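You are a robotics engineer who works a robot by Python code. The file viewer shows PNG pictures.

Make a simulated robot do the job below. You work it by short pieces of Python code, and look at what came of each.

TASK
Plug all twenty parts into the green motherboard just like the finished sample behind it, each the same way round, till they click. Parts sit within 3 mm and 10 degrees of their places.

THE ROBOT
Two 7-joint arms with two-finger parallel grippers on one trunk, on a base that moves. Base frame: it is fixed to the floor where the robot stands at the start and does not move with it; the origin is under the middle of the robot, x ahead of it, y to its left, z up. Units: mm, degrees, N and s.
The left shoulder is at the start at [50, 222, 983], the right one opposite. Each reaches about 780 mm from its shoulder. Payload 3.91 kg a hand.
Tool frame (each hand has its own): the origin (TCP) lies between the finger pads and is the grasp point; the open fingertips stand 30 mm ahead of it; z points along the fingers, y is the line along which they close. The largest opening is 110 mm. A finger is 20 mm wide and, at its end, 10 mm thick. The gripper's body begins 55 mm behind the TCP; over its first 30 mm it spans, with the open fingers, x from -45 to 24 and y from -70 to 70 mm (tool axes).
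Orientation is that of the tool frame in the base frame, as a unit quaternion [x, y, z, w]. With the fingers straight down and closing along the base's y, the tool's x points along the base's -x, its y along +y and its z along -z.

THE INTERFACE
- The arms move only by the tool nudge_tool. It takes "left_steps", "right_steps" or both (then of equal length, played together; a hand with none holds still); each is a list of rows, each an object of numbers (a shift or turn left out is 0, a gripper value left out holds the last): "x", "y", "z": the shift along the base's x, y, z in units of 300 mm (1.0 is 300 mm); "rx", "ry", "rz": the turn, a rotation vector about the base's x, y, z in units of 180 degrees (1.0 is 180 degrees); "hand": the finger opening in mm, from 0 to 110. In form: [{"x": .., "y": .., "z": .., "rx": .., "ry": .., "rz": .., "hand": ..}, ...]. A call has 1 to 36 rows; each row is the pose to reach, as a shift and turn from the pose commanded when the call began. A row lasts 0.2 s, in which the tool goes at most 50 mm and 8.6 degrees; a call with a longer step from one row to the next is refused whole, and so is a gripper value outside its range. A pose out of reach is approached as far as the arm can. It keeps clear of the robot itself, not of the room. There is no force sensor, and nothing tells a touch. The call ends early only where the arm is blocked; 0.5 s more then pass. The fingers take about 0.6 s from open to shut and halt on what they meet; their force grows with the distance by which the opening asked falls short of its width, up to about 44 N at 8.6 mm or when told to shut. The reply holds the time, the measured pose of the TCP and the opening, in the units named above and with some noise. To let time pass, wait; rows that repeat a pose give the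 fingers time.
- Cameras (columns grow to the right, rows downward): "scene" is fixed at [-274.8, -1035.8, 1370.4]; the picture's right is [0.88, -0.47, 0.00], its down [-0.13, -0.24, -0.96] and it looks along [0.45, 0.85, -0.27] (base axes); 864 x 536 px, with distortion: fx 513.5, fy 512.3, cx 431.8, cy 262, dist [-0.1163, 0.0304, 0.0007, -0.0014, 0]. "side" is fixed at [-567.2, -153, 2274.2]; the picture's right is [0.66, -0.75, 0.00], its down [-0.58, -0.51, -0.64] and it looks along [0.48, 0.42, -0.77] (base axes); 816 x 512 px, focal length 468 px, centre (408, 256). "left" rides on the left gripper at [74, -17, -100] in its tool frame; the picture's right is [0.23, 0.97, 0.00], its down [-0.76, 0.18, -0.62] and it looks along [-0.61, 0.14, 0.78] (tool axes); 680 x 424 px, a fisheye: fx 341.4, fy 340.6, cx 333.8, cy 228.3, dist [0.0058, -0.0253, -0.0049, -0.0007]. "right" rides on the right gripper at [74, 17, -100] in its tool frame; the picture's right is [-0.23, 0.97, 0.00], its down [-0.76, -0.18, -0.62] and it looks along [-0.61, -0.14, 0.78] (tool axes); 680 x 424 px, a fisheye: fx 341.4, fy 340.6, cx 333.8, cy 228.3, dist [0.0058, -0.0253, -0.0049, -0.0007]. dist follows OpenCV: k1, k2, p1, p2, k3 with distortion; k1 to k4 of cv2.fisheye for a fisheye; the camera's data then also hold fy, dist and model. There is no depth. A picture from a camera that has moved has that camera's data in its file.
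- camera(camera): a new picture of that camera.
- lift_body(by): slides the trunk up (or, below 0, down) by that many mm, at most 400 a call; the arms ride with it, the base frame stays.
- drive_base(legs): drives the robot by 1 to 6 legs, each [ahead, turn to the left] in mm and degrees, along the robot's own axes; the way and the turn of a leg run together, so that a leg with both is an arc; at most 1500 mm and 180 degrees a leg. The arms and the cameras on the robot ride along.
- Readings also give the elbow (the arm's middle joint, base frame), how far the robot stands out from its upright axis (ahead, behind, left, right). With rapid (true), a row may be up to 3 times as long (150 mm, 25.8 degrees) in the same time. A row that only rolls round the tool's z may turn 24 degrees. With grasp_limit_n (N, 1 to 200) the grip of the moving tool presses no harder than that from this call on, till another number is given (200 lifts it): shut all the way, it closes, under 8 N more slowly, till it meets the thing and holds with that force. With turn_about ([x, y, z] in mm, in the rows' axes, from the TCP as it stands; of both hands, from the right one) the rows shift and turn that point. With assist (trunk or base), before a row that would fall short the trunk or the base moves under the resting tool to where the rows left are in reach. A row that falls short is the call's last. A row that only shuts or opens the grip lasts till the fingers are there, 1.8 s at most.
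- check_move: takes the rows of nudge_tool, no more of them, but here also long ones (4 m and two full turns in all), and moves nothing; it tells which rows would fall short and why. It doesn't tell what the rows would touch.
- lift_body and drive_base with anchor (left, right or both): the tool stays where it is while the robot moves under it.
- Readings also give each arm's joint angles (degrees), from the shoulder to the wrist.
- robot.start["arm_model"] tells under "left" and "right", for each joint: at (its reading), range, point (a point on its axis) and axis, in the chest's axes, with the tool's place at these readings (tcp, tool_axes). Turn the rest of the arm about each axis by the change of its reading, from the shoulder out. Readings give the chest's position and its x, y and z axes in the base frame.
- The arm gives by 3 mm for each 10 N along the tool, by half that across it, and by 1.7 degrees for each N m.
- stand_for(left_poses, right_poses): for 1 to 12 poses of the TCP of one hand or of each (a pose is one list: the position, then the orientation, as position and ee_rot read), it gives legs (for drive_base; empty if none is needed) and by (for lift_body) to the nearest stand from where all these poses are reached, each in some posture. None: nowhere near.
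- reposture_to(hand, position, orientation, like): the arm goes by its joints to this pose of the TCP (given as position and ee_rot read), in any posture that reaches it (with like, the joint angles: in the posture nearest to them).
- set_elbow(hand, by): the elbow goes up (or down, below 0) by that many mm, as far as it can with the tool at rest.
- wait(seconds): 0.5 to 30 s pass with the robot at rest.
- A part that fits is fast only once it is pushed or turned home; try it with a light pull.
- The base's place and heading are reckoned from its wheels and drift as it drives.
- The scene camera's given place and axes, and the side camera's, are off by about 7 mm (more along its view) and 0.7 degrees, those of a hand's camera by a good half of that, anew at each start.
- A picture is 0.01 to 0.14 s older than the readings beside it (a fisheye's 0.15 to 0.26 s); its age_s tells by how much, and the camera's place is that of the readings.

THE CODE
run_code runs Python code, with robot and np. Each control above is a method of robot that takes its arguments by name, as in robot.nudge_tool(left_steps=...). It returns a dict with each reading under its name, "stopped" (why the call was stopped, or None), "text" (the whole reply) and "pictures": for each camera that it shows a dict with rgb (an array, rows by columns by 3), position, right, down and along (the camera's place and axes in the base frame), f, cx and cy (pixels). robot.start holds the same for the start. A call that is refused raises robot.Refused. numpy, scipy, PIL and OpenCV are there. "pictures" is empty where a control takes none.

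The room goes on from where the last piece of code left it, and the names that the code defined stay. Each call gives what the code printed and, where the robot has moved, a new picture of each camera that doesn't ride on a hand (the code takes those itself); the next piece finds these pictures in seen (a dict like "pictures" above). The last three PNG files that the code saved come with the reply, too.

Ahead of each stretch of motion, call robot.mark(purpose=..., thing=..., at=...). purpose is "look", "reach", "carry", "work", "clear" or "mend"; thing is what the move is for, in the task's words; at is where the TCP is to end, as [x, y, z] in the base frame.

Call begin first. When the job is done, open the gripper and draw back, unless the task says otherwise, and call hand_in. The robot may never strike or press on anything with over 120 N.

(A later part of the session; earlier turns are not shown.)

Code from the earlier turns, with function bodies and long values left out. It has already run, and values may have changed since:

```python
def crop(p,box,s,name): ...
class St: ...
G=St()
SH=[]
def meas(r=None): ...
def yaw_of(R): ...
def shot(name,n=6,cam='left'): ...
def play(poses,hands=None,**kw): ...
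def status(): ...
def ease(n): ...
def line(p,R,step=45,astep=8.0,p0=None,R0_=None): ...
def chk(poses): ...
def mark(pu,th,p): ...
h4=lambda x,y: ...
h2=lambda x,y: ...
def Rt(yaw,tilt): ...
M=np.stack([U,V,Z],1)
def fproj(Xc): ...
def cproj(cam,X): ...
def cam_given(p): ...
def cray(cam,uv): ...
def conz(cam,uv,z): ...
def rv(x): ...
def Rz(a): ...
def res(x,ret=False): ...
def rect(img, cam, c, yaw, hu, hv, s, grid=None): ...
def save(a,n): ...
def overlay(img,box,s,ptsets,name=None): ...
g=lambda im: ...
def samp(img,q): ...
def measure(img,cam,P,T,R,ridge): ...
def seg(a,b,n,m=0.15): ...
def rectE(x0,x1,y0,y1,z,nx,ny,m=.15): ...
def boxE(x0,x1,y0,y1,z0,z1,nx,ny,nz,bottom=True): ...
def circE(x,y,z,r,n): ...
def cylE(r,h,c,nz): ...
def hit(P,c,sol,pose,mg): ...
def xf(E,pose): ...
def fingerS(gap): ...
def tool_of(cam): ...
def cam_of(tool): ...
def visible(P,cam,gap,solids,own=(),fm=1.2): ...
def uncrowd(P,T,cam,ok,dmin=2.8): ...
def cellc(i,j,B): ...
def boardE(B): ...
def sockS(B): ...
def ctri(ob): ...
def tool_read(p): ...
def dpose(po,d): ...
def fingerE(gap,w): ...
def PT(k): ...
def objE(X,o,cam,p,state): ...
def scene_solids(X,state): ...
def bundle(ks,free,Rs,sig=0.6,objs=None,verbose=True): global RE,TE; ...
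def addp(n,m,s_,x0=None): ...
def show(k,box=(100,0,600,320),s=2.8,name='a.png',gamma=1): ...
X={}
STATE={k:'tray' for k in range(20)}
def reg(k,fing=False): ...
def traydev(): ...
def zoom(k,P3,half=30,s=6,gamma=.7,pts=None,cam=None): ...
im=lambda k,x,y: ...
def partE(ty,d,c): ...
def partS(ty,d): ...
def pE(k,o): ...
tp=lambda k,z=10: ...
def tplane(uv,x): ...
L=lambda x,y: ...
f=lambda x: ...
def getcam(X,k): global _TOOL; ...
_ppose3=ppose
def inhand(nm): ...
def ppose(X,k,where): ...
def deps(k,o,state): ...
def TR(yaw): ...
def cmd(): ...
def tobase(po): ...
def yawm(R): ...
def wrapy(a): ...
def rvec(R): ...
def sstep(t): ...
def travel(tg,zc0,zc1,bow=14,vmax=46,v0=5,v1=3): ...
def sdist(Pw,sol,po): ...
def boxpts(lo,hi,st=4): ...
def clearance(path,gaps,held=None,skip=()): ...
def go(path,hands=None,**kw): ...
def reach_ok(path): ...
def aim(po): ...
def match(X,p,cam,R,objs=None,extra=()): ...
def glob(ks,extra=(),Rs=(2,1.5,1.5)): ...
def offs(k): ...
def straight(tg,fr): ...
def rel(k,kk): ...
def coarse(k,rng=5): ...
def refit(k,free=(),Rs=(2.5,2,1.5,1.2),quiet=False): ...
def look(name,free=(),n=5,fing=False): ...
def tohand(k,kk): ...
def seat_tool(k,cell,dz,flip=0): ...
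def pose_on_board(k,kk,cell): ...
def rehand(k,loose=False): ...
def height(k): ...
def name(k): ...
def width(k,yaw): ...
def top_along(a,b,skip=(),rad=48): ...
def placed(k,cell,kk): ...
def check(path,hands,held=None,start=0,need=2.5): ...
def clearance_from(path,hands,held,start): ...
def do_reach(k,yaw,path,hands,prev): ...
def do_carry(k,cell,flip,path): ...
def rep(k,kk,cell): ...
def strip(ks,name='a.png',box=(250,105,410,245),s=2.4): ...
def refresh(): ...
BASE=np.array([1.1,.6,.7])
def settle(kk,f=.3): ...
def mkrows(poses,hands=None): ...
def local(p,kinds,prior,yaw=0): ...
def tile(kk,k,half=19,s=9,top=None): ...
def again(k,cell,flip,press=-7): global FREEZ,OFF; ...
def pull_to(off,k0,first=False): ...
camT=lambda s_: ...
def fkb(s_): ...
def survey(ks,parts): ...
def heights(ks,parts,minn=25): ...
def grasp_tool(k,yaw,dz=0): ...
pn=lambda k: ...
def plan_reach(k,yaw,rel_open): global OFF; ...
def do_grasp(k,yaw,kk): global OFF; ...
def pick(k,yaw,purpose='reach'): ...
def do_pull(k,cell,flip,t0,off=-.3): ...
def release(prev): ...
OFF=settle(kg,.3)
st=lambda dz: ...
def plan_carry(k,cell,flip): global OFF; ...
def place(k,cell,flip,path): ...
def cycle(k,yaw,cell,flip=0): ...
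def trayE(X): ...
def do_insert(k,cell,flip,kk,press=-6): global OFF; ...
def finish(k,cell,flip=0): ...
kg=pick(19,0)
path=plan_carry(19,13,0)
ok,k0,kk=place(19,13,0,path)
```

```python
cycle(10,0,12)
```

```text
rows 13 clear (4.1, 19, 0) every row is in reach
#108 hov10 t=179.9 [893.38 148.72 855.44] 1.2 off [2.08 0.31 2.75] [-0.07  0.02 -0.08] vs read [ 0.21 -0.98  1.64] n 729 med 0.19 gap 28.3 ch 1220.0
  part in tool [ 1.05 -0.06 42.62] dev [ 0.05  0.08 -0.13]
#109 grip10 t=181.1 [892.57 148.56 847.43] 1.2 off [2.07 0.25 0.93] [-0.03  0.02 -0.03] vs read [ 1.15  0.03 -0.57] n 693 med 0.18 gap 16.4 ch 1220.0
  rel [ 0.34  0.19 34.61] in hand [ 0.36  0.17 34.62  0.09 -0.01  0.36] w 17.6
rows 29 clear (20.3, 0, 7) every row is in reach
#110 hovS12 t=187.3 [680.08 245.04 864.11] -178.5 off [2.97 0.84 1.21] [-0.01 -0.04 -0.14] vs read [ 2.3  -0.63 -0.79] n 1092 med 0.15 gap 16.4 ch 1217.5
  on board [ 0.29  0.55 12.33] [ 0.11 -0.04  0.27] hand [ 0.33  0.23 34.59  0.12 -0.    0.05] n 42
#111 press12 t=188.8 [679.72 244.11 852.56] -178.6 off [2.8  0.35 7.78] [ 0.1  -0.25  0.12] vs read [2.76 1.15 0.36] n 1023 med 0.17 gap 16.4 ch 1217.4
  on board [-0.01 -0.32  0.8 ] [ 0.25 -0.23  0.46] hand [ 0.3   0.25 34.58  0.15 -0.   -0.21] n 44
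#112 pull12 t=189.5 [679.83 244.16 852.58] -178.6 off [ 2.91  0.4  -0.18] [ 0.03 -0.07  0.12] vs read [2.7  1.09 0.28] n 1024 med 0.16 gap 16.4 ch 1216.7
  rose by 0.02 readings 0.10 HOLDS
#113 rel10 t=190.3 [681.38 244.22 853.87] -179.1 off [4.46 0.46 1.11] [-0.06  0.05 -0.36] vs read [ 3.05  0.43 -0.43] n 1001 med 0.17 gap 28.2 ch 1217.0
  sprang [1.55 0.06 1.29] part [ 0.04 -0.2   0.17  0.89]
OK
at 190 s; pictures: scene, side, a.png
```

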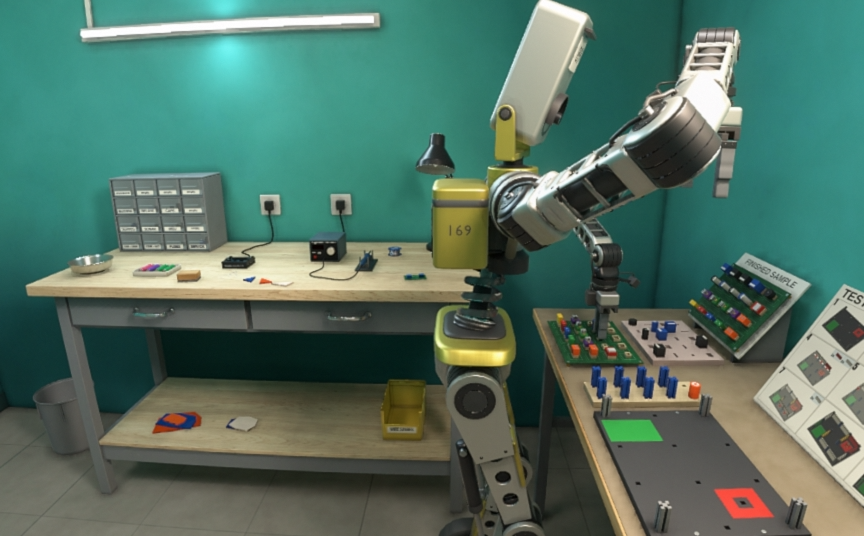

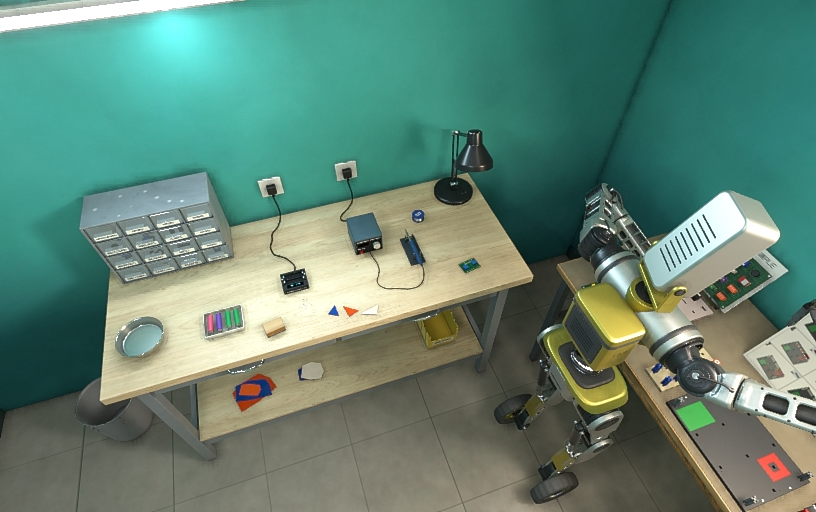

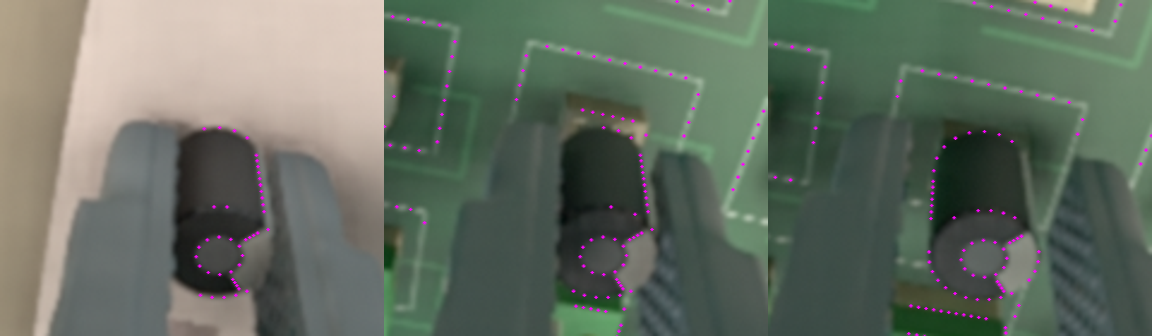

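```python
cycle(2,180,14)
```

```text
rows 10 clear (4.9, 10, 0) every row is in reach
#114 hov2 t=192.6 [802.99 246.86 854.41] -179.0 off [3.5  0.65 1.71] [-0.03  0.32 -0.32] vs read [2.86 0.35 0.81] n 692 med 0.17 gap 28.2 ch 1221.2
  part in tool [-0.34  0.16 41.6 ] dev [ 0.18 -0.   -0.14]
#115 grip2 t=193.8 [802.06 247.05 847.22] -178.5 off [2.96 0.99 0.41] [-0.01 -0.05  0.1 ] vs read [ 4.2  -1.48 -0.18] n 645 med 0.18 gap 16.5 ch 1221.2
  rel [-0.01  0.23 34.4 ] in hand [ 0.03  0.12 34.37 -0.03 -0.01  0.23] w 17.6
rows 18 clear (16.9, 6, 14) every row is in reach
#116 hovS14 t=197.6 [677.39 343.35 865.11] 91.3 off [ 1.28 -1.67  2.46] [-0.1   0.04 -0.19] vs read [ 1.88 -1.64  0.71] n 868 med 0.21 gap 16.6 ch 1219.4
  on board [-0.91 -1.04 13.58] [-0.06  0.07  0.13] hand [ 0.12  0.13 34.35 -0.02 -0.03  0.01] n 47
#117 press14 t=199.1 [678.32 344.34 852.06] 91.4 off [ 1.52 -1.49  7.52] [-0.22 -0.08  0.08] vs read [ 2.35 -1.04 -0.64] n 830 med 0.23 gap 16.6 ch 1220.1
  on board [ 0.09 -0.11  0.56] [-0.1  -0.09  0.34] hand [ 0.12  0.17 34.31 -0.02 -0.07 -0.13] n 47
#118 pull14 t=199.8 [678.24 344.46 852.11] 91.4 off [ 1.45 -1.37 -0.15] [-0.38 -0.12  0.05] vs read [ 2.38 -1.09 -0.69] n 825 med 0.22 gap 16.6 ch 1219.6
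  rose by 0.05 readings 0.10 HOLDS
#119 rel2 t=200.9 [677.78 345.5  854.14] 91.4 off [ 0.98 -0.33  1.88] [ 0.11 -0.14  0.08] vs read [ 1.69 -1.82  0.14] n 833 med 0.22 gap 28.3 ch 1219.9
  sprang [-0.47  1.04  2.03] part [ 0.05 -0.04  0.15  0.82]
OK
at 201 s; pictures: scene, side, a.png
```

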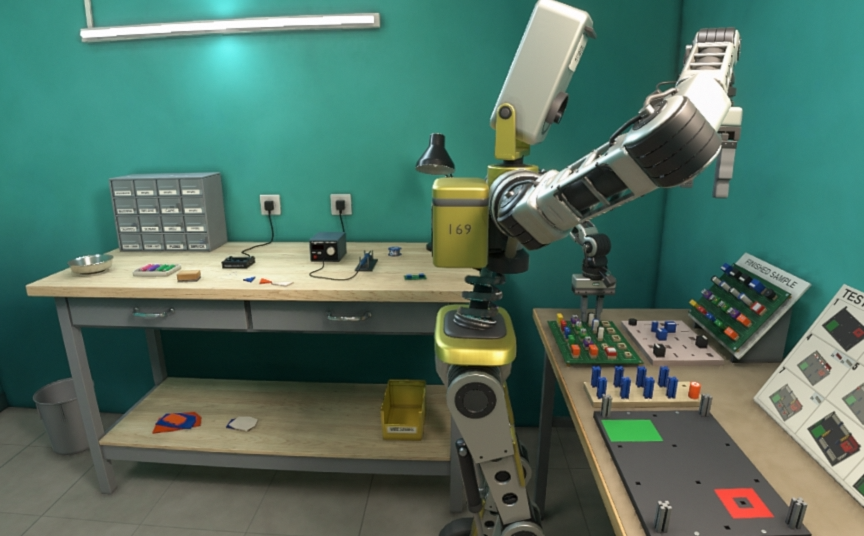

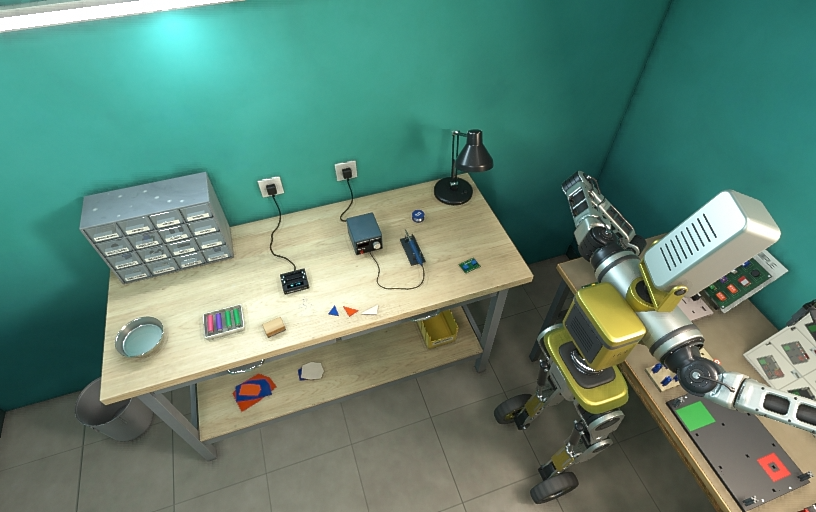

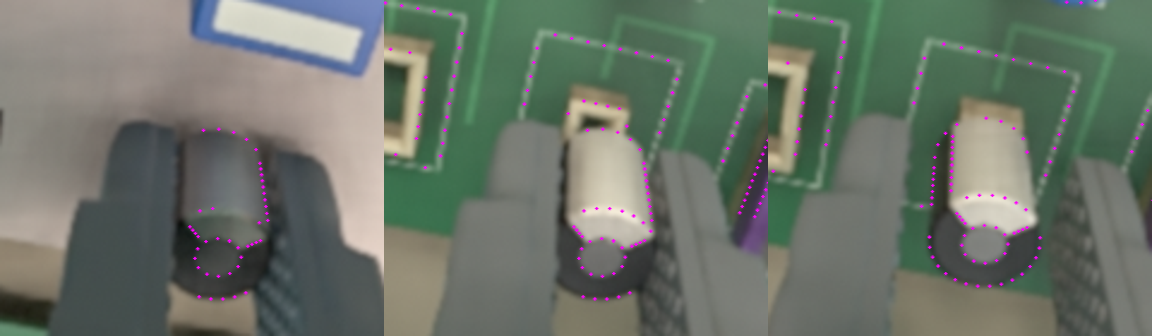

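```python
cycle(13,90,19)
```

```text
rows 12 clear (4.5, 2, 1) every row is in reach
#120 hov13 t=203.6 [890.27 299.63 854.02] 91.4 off [3.23 0.78 2.32] [0.14 0.27 0.15] vs read [ 1.89 -0.95  0.72] n 1042 med 0.26 gap 35.1 ch 1222.1
  part in tool [ 1.26  0.86 41.2 ] dev [ 0.06 -0.02 -0.2 ]
#121 grip13 t=204.8 [888.57 297.51 845.56] 90.9 off [ 2.27 -0.47 -0.08] [ 0.31 -0.11 -0.23] vs read [ 1.04  0.36 -0.14] n 910 med 0.25 gap 24.7 ch 1222.1
  rel [-0.98 -0.48 32.75] in hand [-1.    0.16 32.75  0.08  0.15 -0.02] w 25.2
rows 17 clear (11.5, 8, 4) every row is in reach
#122 hovS19 t=208.4 [720.96 344.43 862.69] 1.2 off [ 0.57 -0.63  1.65] [-0.33  0.18 -0.02] vs read [ 0.35 -0.83  0.59] n 816 med 0.17 gap 24.7 ch 1216.1
  on board [-0.36 -0.74 12.74] [-0.41  0.53  0.13] hand [-0.91  0.12 32.75  0.08  0.35 -0.08] n 53
#123 press19 t=210.0 [721.07 344.92 850.37] 0.9 off [ 0.44 -0.59  7.43] [-0.12 -0.13 -0.17] vs read [-0.47  0.05 -0.33] n 761 med 0.17 gap 24.7 ch 1217.6
  on board [ 0.08 -0.02  0.4 ] [-0.    0.15 -0.14] hand [-0.99  0.12 32.79  0.08  0.39 -0.09] n 51
#124 pull19 t=210.7 [721.12 345.01 850.4 ] 0.9 off [ 0.5  -0.51 -0.18] [-0.25 -0.03 -0.18] vs read [-0.45 -0.01 -0.3 ] n 759 med 0.18 gap 24.7 ch 1216.5
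  rose by 0.02 readings 0.00 HOLDS
#125 rel13 t=211.3 [721.19 345.   852.53] 1.0 off [ 0.57 -0.51  1.95] [-0.3  -0.12 -0.15] vs read [ 0.36 -0.27 -1.07] n 805 med 0.16 gap 35.6 ch 1217.0
  sprang [ 0.07 -0.01  2.13] part [ 0.01  0.08 -0.02  0.59]
OK
at 211 s; pictures: scene, side, a.png
```

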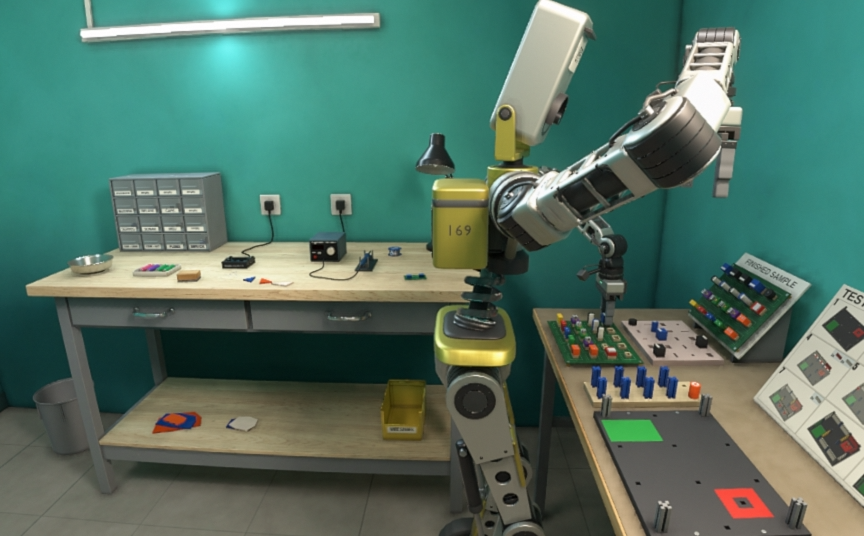

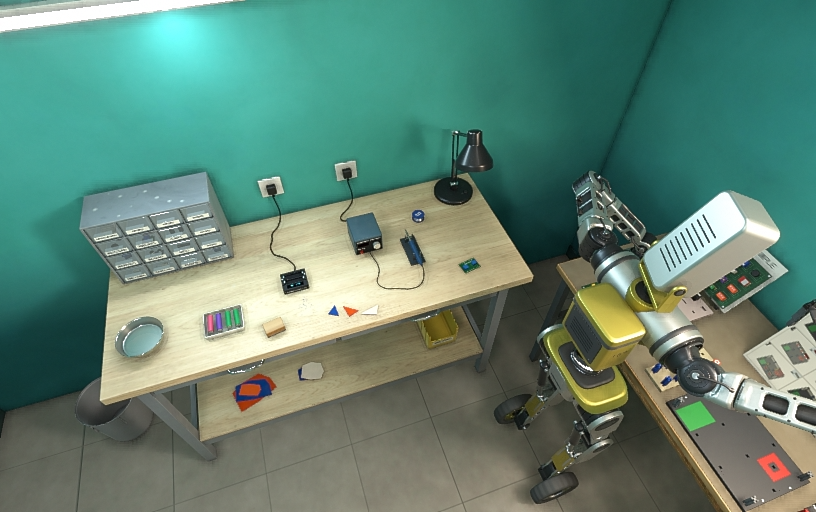

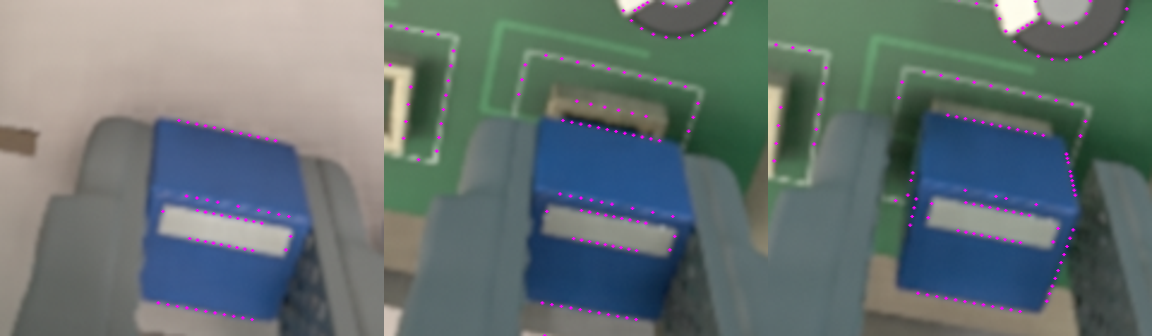

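```python
cycle(16,0,18)
```

```text
rows 13 clear (4.8, 13, 1) every row is in reach
#126 hov16 t=214.4 [935.63 199.82 851.52] 1.0 off [ 1.57  0.65 -0.19] [-0.02 -0.16 -0.31] vs read [ 0.95  0.56 -0.28] n 483 med 0.17 gap 35.6 ch 1217.6
  part in tool [ 0.33 -0.44 38.7 ] dev [ 0.18 -0.04  0.16]
#127 grip16 t=215.5 [935.62 199.87 846.6 ] 1.5 off [1.7  1.07 0.22] [-0.04 -0.27  0.16] vs read [ 0.99  0.53 -1.3 ] n 460 med 0.17 gap 24.9 ch 1217.6
  rel [ 0.35 -0.45 33.78] in hand [ 0.36  0.06 33.74  0.05  0.1  -0.11] w 25.2
rows 29 clear (14.4, 13, 23) every row is in reach
#128 hovS18 t=221.6 [721.98 293.54 862.53] -179.0 off [ 1.97 -1.33  0.51] [-0.24  0.17 -0.13] vs read [ 2.44 -0.68 -0.47] n 837 med 0.21 gap 24.9 ch 1218.6
  on board [-1.06 -1.82 11.68] [-0.15 -0.    0.06] hand [ 0.23  0.1  33.67  0.09  0.18 -0.2 ] n 52
#129 mouth18 t=222.2 [723.51 295.24 861.8 ] -179.0 off [ 2.77 -0.95  1.58] [-0.03  0.24 -0.04] vs read [0.84 0.78 0.1 ] n 813 med 0.22 gap 24.9 ch 1218.6
  on board [ 0.63  0.05 10.99] [ 0.22 -0.16  0.09] hand [ 0.33  0.11 33.62  0.11  0.29 -0.25] n 55
#130 press18 t=223.5 [722.69 295.22 851.47] -179.1 off [ 2.49 -0.98  7.67] [ 0.    0.08 -0.1 ] vs read [ 3.53 -0.99 -1.03] n 738 med 0.22 gap 24.9 ch 1218.9
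  on board [-0.06  0.03  0.72] [ 0.21 -0.44  0.02] hand [ 0.35  0.1  33.57  0.12  0.37 -0.32] n 53
#131 pull18 t=224.2 [722.75 295.29 851.45] -179.1 off [ 2.55 -0.9  -0.22] [-0.11  0.2  -0.11] vs read [ 3.5  -0.96 -1.15] n 740 med 0.21 gap 24.9 ch 1219.3
  rose by -0.02 readings 0.10 HOLDS
#132 rel16 t=224.8 [722.53 296.77 852.52] -179.1 off [2.34 0.58 0.85] [-0.19  0.16 -0.07] vs read [ 2.89  0.98 -1.38] n 748 med 0.21 gap 36.7 ch 1219.7
  sprang [-0.22  1.48  1.07] part [-0.07  0.18  0.29  0.95]
OK
at 225 s; pictures: scene, side, a.png
```

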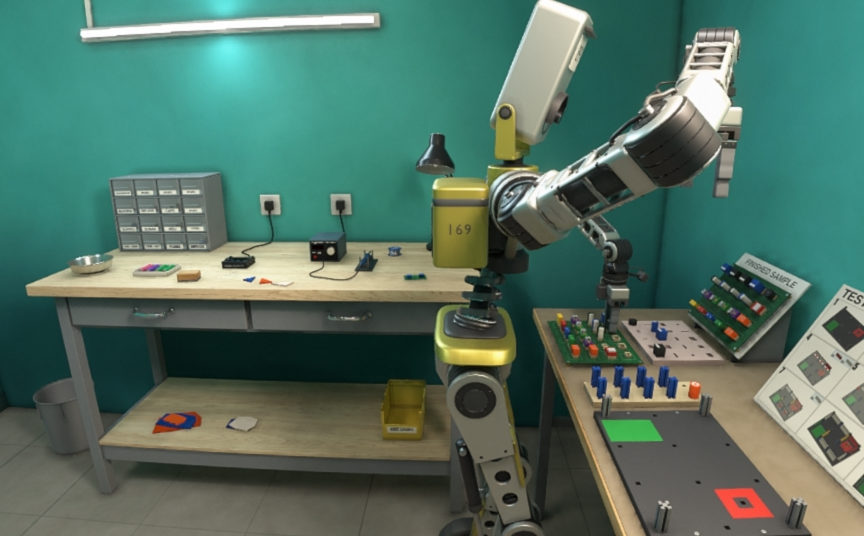

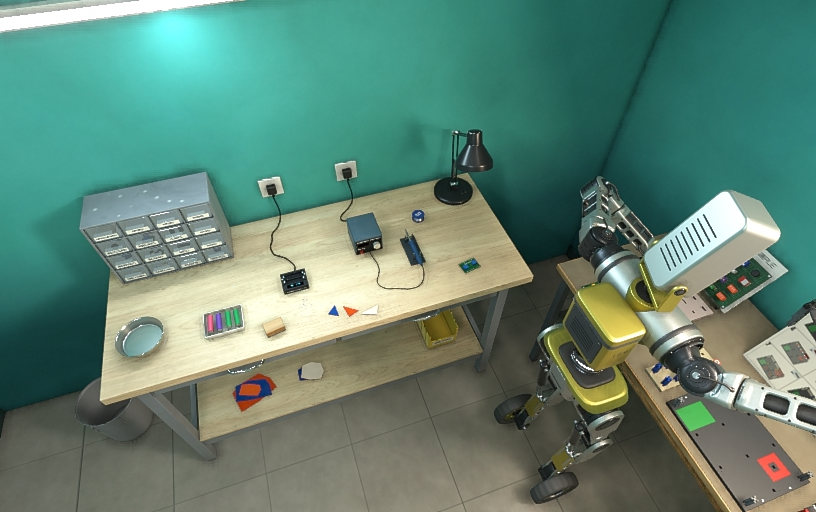

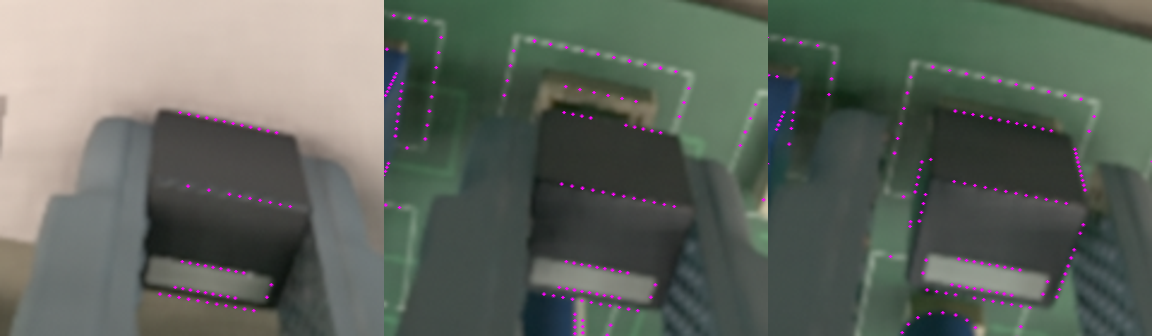

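```python
cycle(8,180,11)
```

```text
rows 10 clear (3.8, 16, 0) every row is in reach
#133 hov8 t=227.2 [845.7  296.55 854.81] -179.1 off [ 3.44 -0.38  1.99] [ 0.   -0.13 -0.34] vs read [ 1.67 -0.37  0.91] n 646 med 0.19 gap 27.8 ch 1218.8
  part in tool [-0.51 -1.15 41.99] dev [0.07 0.12 0.2 ]
#134 grip8 t=228.3 [844.58 298.03 846.53] -178.8 off [ 2.62  0.27 -0.21] [ 0.06  0.21 -0.14] vs read [ 2.85  0.4  -0.97] n 603 med 0.19 gap 16.2 ch 1218.8
  rel [ 0.72  0.02 33.7 ] in hand [ 0.64 -0.13 33.71 -0.06  0.04 -0.52] w 17.6
rows 28 clear (15.2, 10, 19) every row is in reach
#135 hovS11 t=234.3 [682.49 194.74 862.68] 0.7 off [1.4  0.13 0.68] [ 0.16  0.02 -0.1 ] vs read [ 0.78 -0.91  0.58] n 1389 med 0.25 gap 16.2 ch 1214.1
  on board [ 0.6   0.47 11.8 ] [ 0.21  0.08 -0.15] hand [ 0.7  -0.07 33.7  -0.05  0.07 -0.37] n 40
#136 press11 t=235.9 [681.84 194.17 851.26] 0.7 off [ 1.2  -0.11  7.37] [-0.29 -0.21 -0.16] vs read [ 0.22 -0.26 -0.94] n 1313 med 0.23 gap 16.2 ch 1214.3
  on board [ 0.15 -0.37  0.38] [-0.32 -0.15 -0.21] hand [ 0.63 -0.04 33.69 -0.06  0.07 -0.26] n 42
#137 pull11 t=236.6 [681.96 194.17 851.31] 0.7 off [ 1.32 -0.12 -0.15] [-0.25 -0.02 -0.17] vs read [ 0.25 -0.32 -0.89] n 1309 med 0.23 gap 16.2 ch 1214.3
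  rose by 0.05 readings 0.00 HOLDS
#138 rel8 t=237.2 [681.8  194.17 852.45] 0.7 off [ 1.17 -0.11  0.99] [-0.25 -0.02 -0.16] vs read [-0.09 -0.19 -1.05] n 1329 med 0.25 gap 27.4 ch 1214.6
  sprang [-0.15  0.    1.14] part [ 0.04 -0.19  0.3   0.62]
OK
at 237 s; pictures: scene, side, a.png
```

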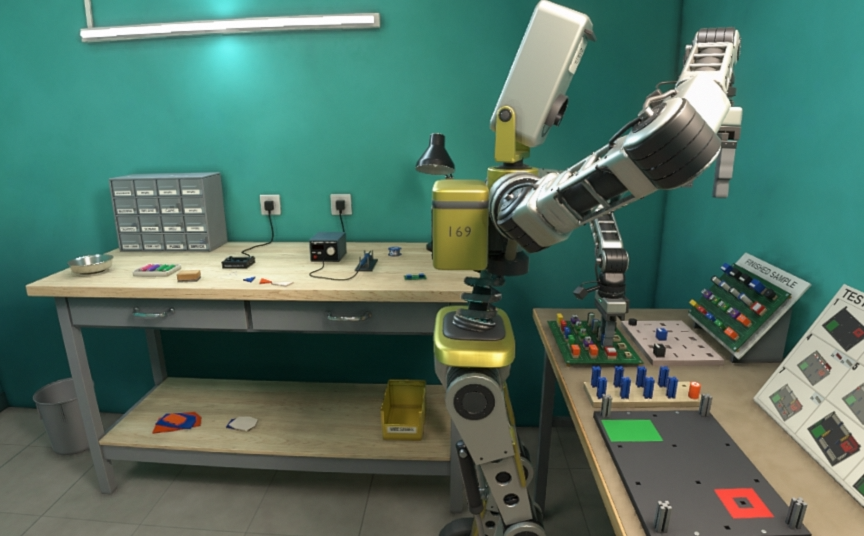

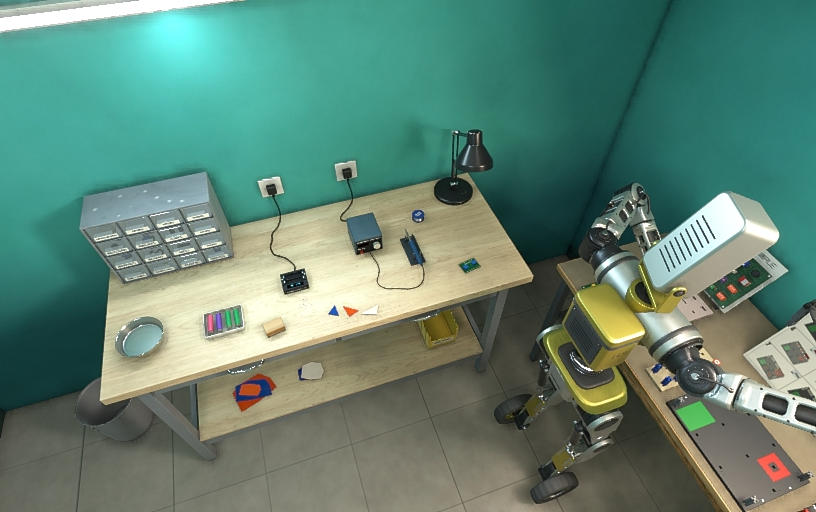

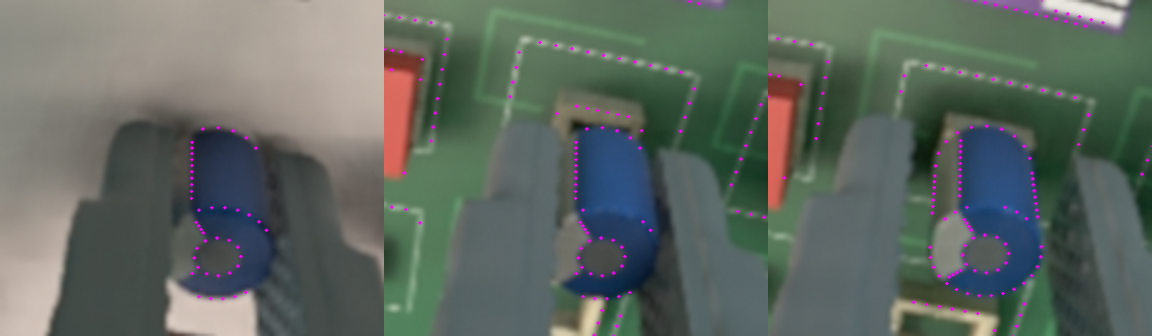

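```python
cycle(0,0,17)
```

```text
rows 10 clear (4.7, 8, 0) every row is in reach
#139 hov0 t=239.6 [804.92 148.1  854.64] 1.2 off [1.53 1.65 2.78] [-0.41  0.06 -0.05] vs read [1.29 0.64 0.84] n 602 med 0.13 gap 35.6 ch 1214.7
  part in tool [ 0.55 -1.14 41.83] dev [ 0.06 -0.03  0.09]
#140 grip0 t=240.8 [804.68 146.58 846.79] 1.2 off [1.72 1.2  1.29] [-0.16  0.12  0.01] vs read [-0.02  0.11 -0.31] n 567 med 0.12 gap 24.6 ch 1214.7
  rel [ 0.23  0.09 33.97] in hand [ 0.24  0.1  34.    0.07  0.16 -0.11] w 25.2
rows 10 clear (14.8, 16, 6) every row is in reach
#141 hovS17 t=243.1 [723.34 245.85 863.88] 1.2 off [-0.29  0.49  1.59] [0.06 0.05 0.02] vs read [-1.48  1.2   0.58] n 1176 med 0.20 gap 24.6 ch 1214.4
  on board [-1.14  0.85 12.65] [-0.02  0.3   0.15] hand [ 0.31  0.1  34.04  0.08  0.25 -0.15] n 45
#142 press17 t=244.7 [724.61 245.11 851.69] 0.7 off [0.07 0.36 7.47] [ 0.09  0.04 -0.27] vs read [-0.28 -0.4  -0.61] n 1125 med 0.21 gap 24.6 ch 1215.5
  on board [0.18 0.09 0.44] [-0.04  0.3  -0.22] hand [ 0.27  0.11 34.06  0.09  0.3  -0.2 ] n 46
#143 pull17 t=245.4 [724.69 245.29 851.75] 0.7 off [ 0.14  0.54 -0.14] [-0.14  0.17 -0.31] vs read [-0.24 -0.36 -0.55] n 1116 med 0.20 gap 24.6 ch 1215.1
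  rose by 0.06 readings 0.00 HOLDS
#144 rel0 t=246.2 [726.14 245.38 853.01] 0.7 off [1.59 0.63 1.12] [-0.17  0.14 -0.28] vs read [ 0.84 -0.61  0.11] n 1133 med 0.20 gap 35.8 ch 1215.3
  sprang [1.45 0.09 1.27] part [ 0.01  0.07 -0.23  1.01]
OK
at 246 s; pictures: scene, side, a.png
```

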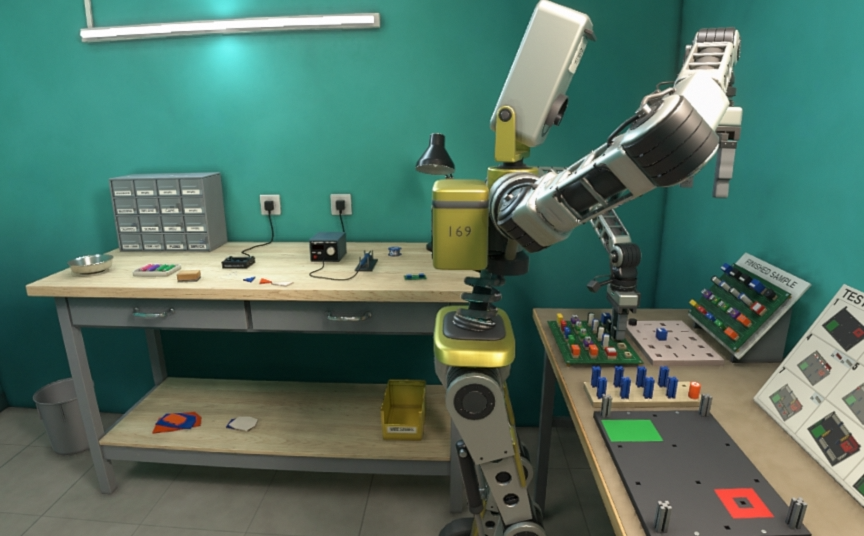

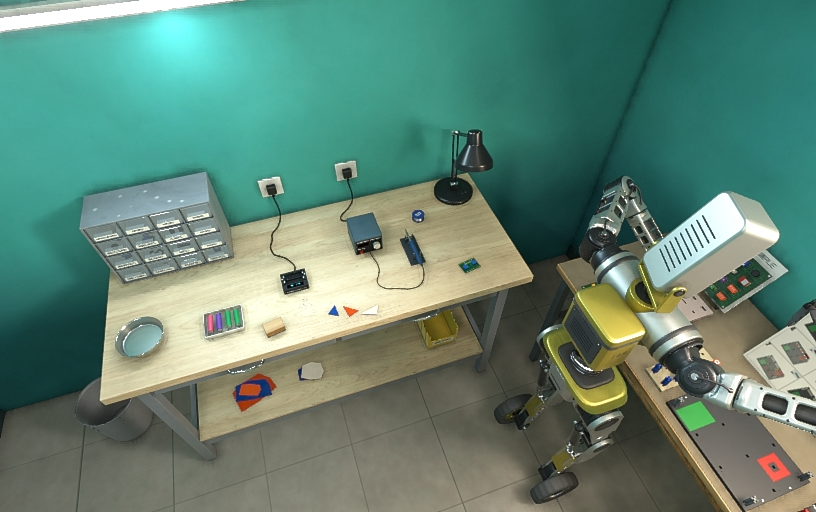

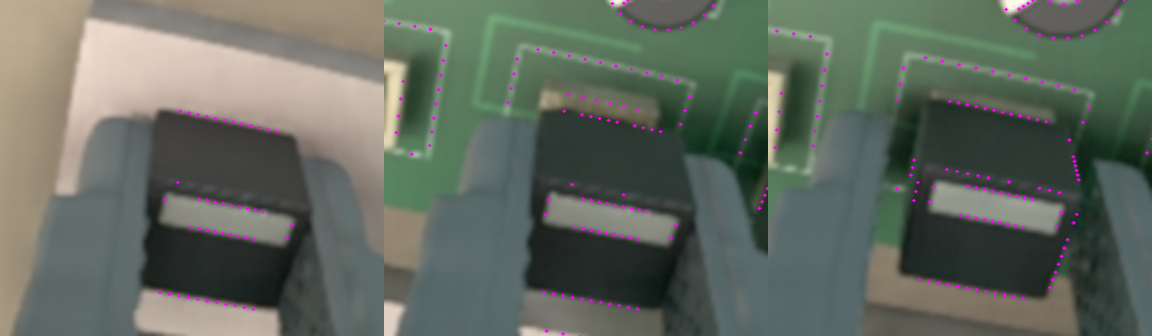

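```python
cycle(7,0,16)
```

```text
rows 10 clear (5.1, 0, 0) every row is in reach
#145 hov7 t=248.4 [845.79 248.5  856.  ] 1.3 off [0.56 1.2  4.15] [-0.17  0.    0.06] vs read [-0.6  -1.19  0.7 ] n 482 med 0.16 gap 35.8 ch 1213.9
  part in tool [-0.42 -0.84 43.18] dev [ 0.01 -0.03  0.06]
#146 grip7 t=249.7 [845.79 247.77 846.09] 0.8 off [0.23 1.16 1.01] [-0.2  -0.11 -0.36] vs read [ 0.41  0.09 -0.31] n 446 med 0.16 gap 24.5 ch 1213.9
  rel [-0.43 -0.01 33.28] in hand [-0.44  0.1  33.33  0.06  0.2  -0.03] w 25.2
rows 11 clear (6.5, 0, 3) every row is in reach
#147 hovS16 t=252.1 [725.22 195.09 862.96] 1.2 off [1.18 0.18 1.35] [-0.11  0.28 -0.03] vs read [-0.13 -0.54  0.16] n 1283 med 0.23 gap 24.5 ch 1213.8
  on board [ 0.18 -0.03 12.43] [-0.17  0.66  0.1 ] hand [-0.31  0.11 33.34  0.07  0.38 -0.05] n 52
#148 press16 t=253.6 [724.63 195.03 851.05] 1.2 off [0.81 0.15 7.53] [-0.1  -0.18  0.02] vs read [ 0.85  0.11 -0.65] n 1272 med 0.25 gap 24.5 ch 1213.8
  on board [ 0.06 -0.03  0.49] [-0.12  0.04  0.03] hand [-0.4   0.12 33.38  0.07  0.4  -0.04] n 51
#149 pull16 t=254.3 [724.7  195.08 851.05] 1.2 off [ 0.88  0.2  -0.2 ] [-0.16 -0.08  0.03] vs read [ 0.96  0.07 -0.65] n 1262 med 0.24 gap 24.5 ch 1212.2
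  rose by -0.00 readings 0.00 HOLDS
#150 rel7 t=254.9 [724.48 195.01 852.11] 1.2 off [0.66 0.13 0.85] [-0.21 -0.06  0.03] vs read [ 1.29 -0.72  0.11] n 1294 med 0.23 gap 35.8 ch 1212.5
  sprang [-0.22 -0.07  1.06] part [-0.    0.08 -0.12  0.69]
OK
at 255 s; pictures: scene, side, a.png
```

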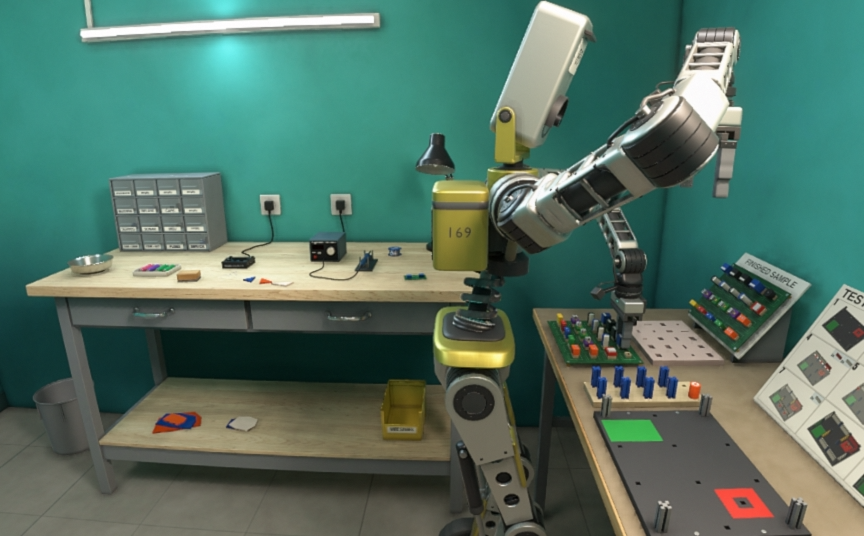

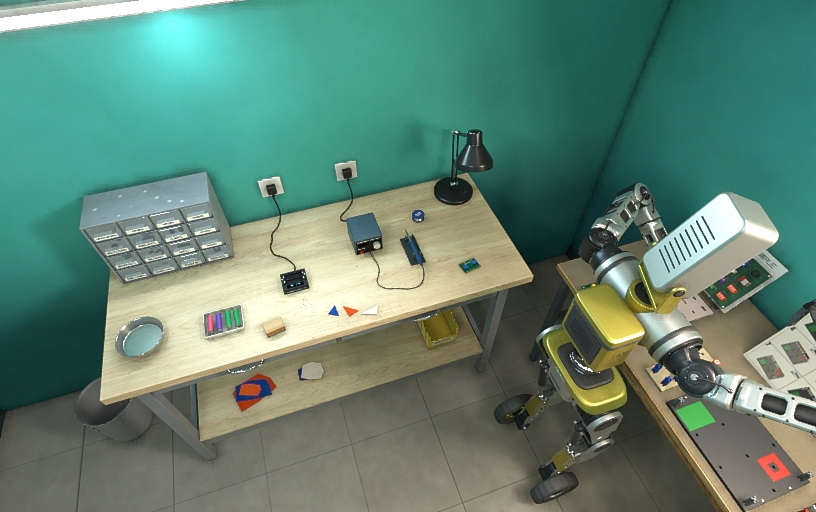

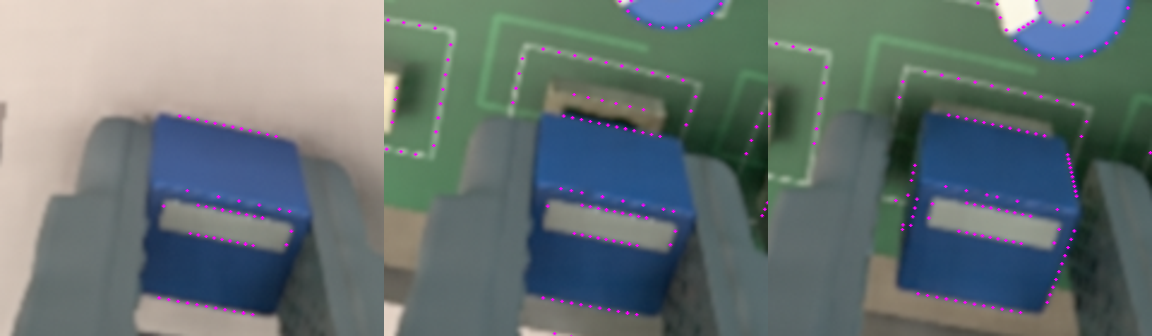

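```python
kg=pick(4,0);c=cmd()
mark('carry',name(4),M@seat_tool(4,15,1,0)[0])
go([(c[0]+[0,0,dz],c[1]) for dz in (3.5,14,32,46,50)]);nm=rehand(4);kk=look('lift4',[nm]);print(X[nm])
pc=_ppose3(X,4,'tray')[0]
a=rect(SH[kk]['f32'],getcam(X,kk),np.r_[pc[:2],X['trayz'][0]],X['tg'][3],21,21,8)
save(np.hstack([show(kg,(250,105,410,245),2.4,None,.7),show(kk,(250,60,410,200),2.4,None,.7),a]),'a.png')
```

```text
rows 11 clear (5.2, 7, 0) every row is in reach
#151 hov4 t=257.7 [798.81 346.38 853.05] 1.2 off [-0.55 -0.23  2.64] [-0.17  0.16 -0.05] vs read [-0.38 -0.7  -1.05] n 425 med 0.13 gap 33.4 ch 1217.9
  part in tool [-1.44  0.42 40.23] dev [-0.06  0.07  0.  ]
#152 grip4 t=258.9 [800.78 346.12 845.3 ] 1.2 off [ 0.44 -0.73  1.17] [-0.27  0.17  0.03] vs read [ 0.08 -0.01 -1.2 ] n 364 med 0.14 gap 22.4 ch 1217.9
  rel [ 0.37  0.32 32.48] in hand [ 0.34  0.1  32.42  0.01  0.01  0.06] w 23.4
#153 lift4 t=260.3 [801.43 349.31 894.11] 1.2 off [ 1.09  2.46 -0.03] [-0.26  0.15 -0.01] vs read [ 1.35 -0.17 -1.69] n 463 med 0.14 gap 22.4 ch 1217.8
[ 0.31  0.12 32.4   0.01  0.05  0.06]
at 260 s; pictures: scene, side, a.png
```

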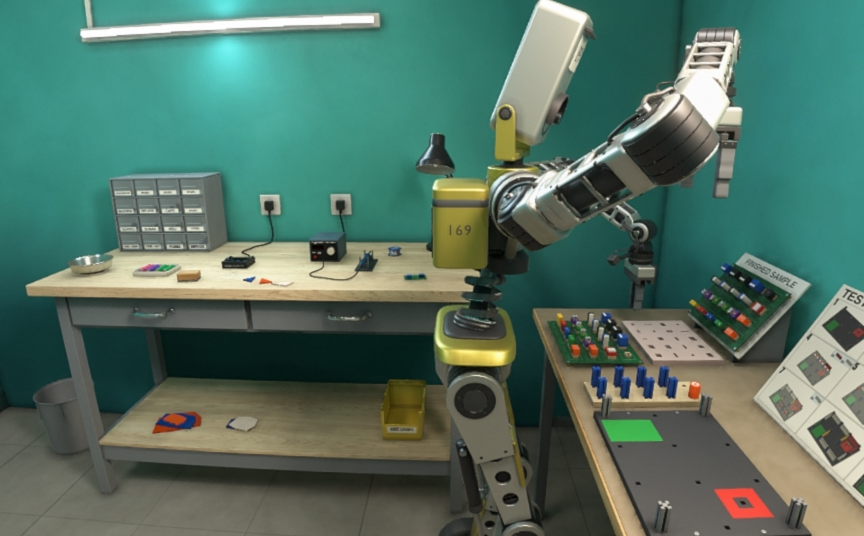

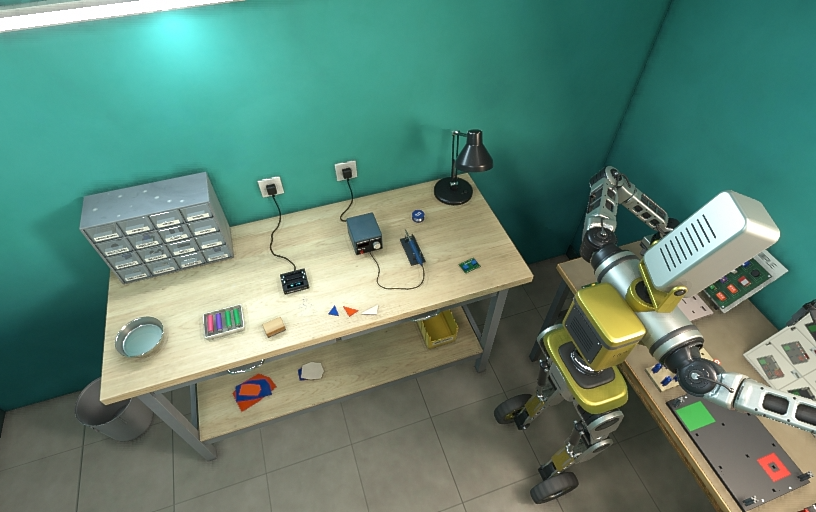

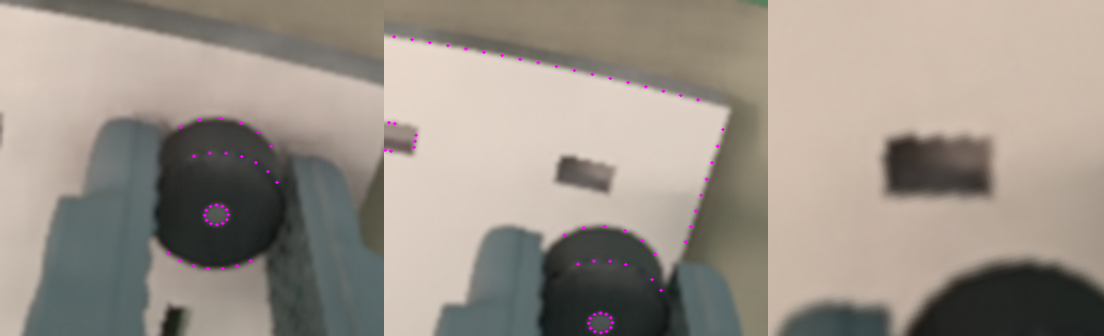

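```python
g=seat_tool(4,15,12.5,0);OFF=[local(g[0],('hov',),BASE,0),np.array([0,0,-.1])];OFF[0][2]=1.4;tg_=aim(g)
path=travel(tg_,0,893,bow=12,v0=10);e=path[-1];path[-1]=(e[0]+[0,0,.8],e[1]);path+=[e]
assert check(path,[24]*40,4)
ok,k0,kk=place(4,15,0,path);strip([k0,kk],s=3);print(ok)
```

```text
rows 11 clear (15.5, 7, 8) every row is in reach
#154 hovS15 t=262.6 [723.92 144.41 862.02] 1.2 off [-1.66 -0.19  1.34] [-0.08  0.08 -0.15] vs read [-0.59  0.39 -0.18] n 1377 med 0.23 gap 22.4 ch 1213.9
  on board [-2.68 -0.65 12.46] [-0.08  0.14 -0.05] hand [ 0.33  0.12 32.38  0.01  0.05  0.06] n 28
#155 mouth15 t=263.2 [727.16 144.41 860.13] 1.1 off [-0.48 -0.7   1.46] [-0.15  0.14 -0.17] vs read [-1.1   0.23  0.03] n 1266 med 0.23 gap 22.4 ch 1213.9
  on board [ 0.52 -0.73 10.58] [-0.1   0.14 -0.08] hand [ 0.37  0.12 32.37  0.    0.05  0.06] n 28
#156 press15 t=264.6 [726.9  144.99 849.57] 1.2 off [-0.34 -0.59  7.02] [ 0.02  0.16 -0.16] vs read [ 0.13 -1.09 -1.03] n 1199 med 0.23 gap 22.4 ch 1214.0
  on board [ 0.42 -0.01  0.07] [ 0.1   0.14 -0.05] hand [ 0.23  0.13 32.31  0.    0.06  0.06] n 30
#157 pull15 t=265.2 [726.91 145.11 849.56] 1.1 off [-0.33 -0.47 -0.21] [-0.14  0.19 -0.2 ] vs read [ 0.06 -1.02 -1.04] n 1198 med 0.24 gap 22.4 ch 1213.7
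  rose by -0.01 readings 0.00 HOLDS
#158 rel4 t=266.0 [729.04 145.36 850.1 ] 1.2 off [ 1.8  -0.22  0.33] [-0.17  0.14 -0.11] vs read [ 0.69 -0.04  0.4 ] n 1174 med 0.24 gap 34.4 ch 1213.9
  sprang [2.13 0.25 0.54] part [-0.02 -0.01  0.    0.86]
True
at 266 s; pictures: scene, side, a.png
```

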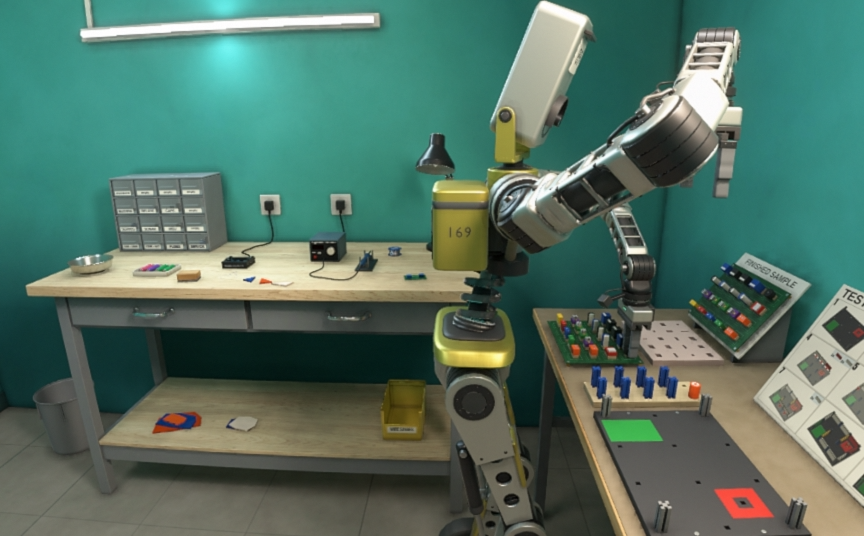

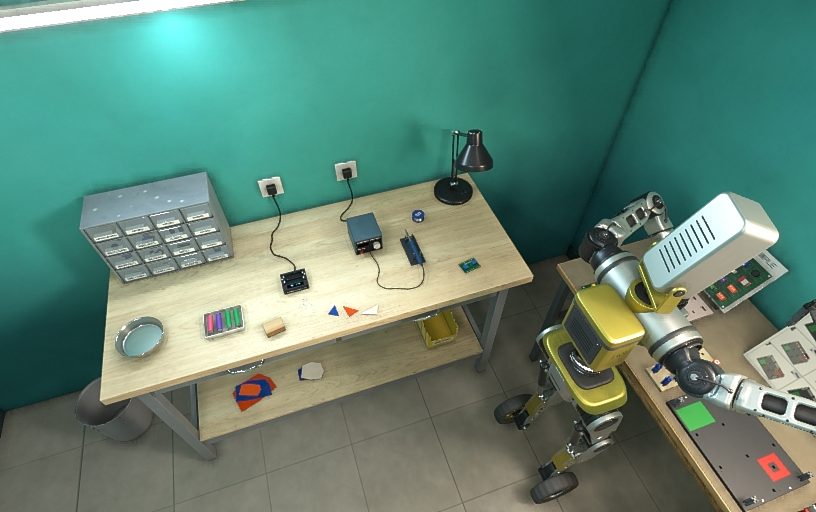

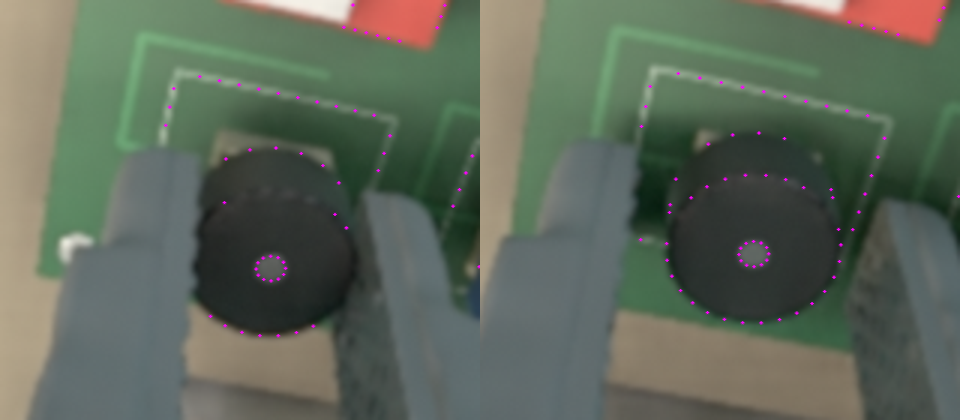

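```python
tg_=(np.array([655,250,945.]),rv([0,8,0])@TR(1.2))
path=travel(tg_,890,0,bow=0,v1=2)
c=cmd();a=np.r_[c[0][:2],892.];path=[(c[0]+[0,0,dz],c[1]) for dz in (8,24,42)]
for t in ease(7): path.append(((1-t)**2*a+2*t*(1-t)*np.r_[a[:2],935]+t*t*tg_[0],rv(rvec(tg_[1]@c[1].T)*t)@c[1]))
hands=[G.hand]*3+[50,70,90,110,110,110,110]
assert check(path,hands)
mark('clear','green motherboard',M@tg_[0]);go(path,hands)
kk=look('final',n=12)
order=sorted(range(20),key=lambda k:STATE[k])
ks=[k for k,s_ in enumerate(SH) if k>=81 and s_['name'].startswith(('rel','final','hovS'))]
heights(ks,order)
save(np.hstack([rect(SH[kk]['f32'],getcam(X,kk),X['pos']+[0,0,15],X['yaw'][0],100,140,2.7),rect(SH[14]['f32'],getcam(X,14),X['pos']+[0,0,15],X['yaw'][0],100,140,2.7)]),'a.png')
crop(SH[kk],(100,0,600,310),2.6,'b.png')
```

```text
rows 10 clear (5.2, 4, 0) every row is in reach
#159 final t=268.4 [654.07 251.76 946.16] 1.1 off [-0.93  1.76  1.16] [-0.49 -0.25 -0.04] vs read [ 0.39 -0.43 -0.54] n 1782 med 0.21 gap 110.2 ch 1213.6
0 orange terminal block median 1.10 81:1.3 84:1.1 88:1.1
1 green fuse median 0.65 81:0.9 91:1.2 97:0.4 101:0.4
2 blue fuse median 1.30 81:1.3 91:1.5 94:1.3 97:1.4 101:1.4 116:1.3 119:1.3 135:1.3 138:1.4
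3 red fuse median 1.10 81:1.2 84:0.8 88:0.9 116:1.4 119:1.4 135:1.1 138:1.1
4 yellow fuse median 0.60 84:0.6 88:0.6 104:0.5 107:0.6 116:0.7 119:0.9
5 orange terminal block median 1.10 84:1.1 88:1.1 101:1.5 104:1.1 107:1.1 110:1.3 113:1.3 138:1.1
6 purple module median 1.10 81:1.1 84:1.0 88:1.1 91:1.0 94:1.0 97:1.4 101:1.4 104:0.9 107:0.9 154:1.2 158:1.4
7 green module median 1.10 88:1.0 91:1.1 94:1.0 97:1.1 101:1.1 110:0.9 113:1.0 135:1.3 138:1.4 147:1.6 150:1.5 154:1.0 158:1.2
8 green module median 1.10 81:0.7 84:1.1 88:1.1 91:1.0 94:1.1 97:1.1 101:1.1 110:1.2 113:1.3 116:1.4 119:1.3 135:1.1 138:1.2 141:1.6 144:1.6 147:1.2 150:1.1 154:1.0
9 purple module median 1.10 94:1.2 97:1.0 101:1.0 104:1.4 107:1.4 110:1.2 113:1.2 116:1.3 119:1.2 135:1.1 138:1.0 141:1.1 144:1.1 147:0.9 150:0.9
10 red module median 1.10 101:1.0 104:1.2 107:1.1 110:1.3 113:1.3 128:1.1 132:1.1 135:1.2 138:1.1 141:1.1 144:1.2
11 blue capacitor median 0.65 138:0.7 144:1.7 154:0.5 158:0.6
12 black capacitor median 0.60 113:0.9 122:1.3 125:1.3 135:0.6 138:0.7 147:0.5 150:0.5 154:0.4 158:0.5
13 blue capacitor median 1.00 107:0.7 110:1.3 113:1.1 128:1.0 132:1.0 135:1.1 138:1.0 141:1.2 144:1.1 147:1.0 150:1.0 154:1.0 158:0.9
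14 black capacitor median 0.75 119:0.9 128:0.9 135:0.8 138:0.8 141:0.7 144:0.7 147:0.7 150:0.8 154:0.7 158:0.7
15 black buzzer median 0.90 158:0.9
16 blue relay median 0.90 150:0.7 154:0.9 158:1.0 159:0.9
17 black relay median 1.20 144:1.1 147:1.3 150:1.3 154:0.9 158:0.9 159:1.3
18 black relay median 0.85 132:1.2 135:0.8 138:1.0 141:0.9 144:0.9 147:0.8 150:0.8 154:0.7 158:0.7 159:0.9
19 blue relay median 0.75 125:0.6 128:1.1 132:1.2 135:0.8 138:0.8 141:0.7 144:0.8 147:0.6 150:0.7 154:0.7 158:0.6 159:1.1
at 268 s; pictures: scene, side, a.png, b.png
```

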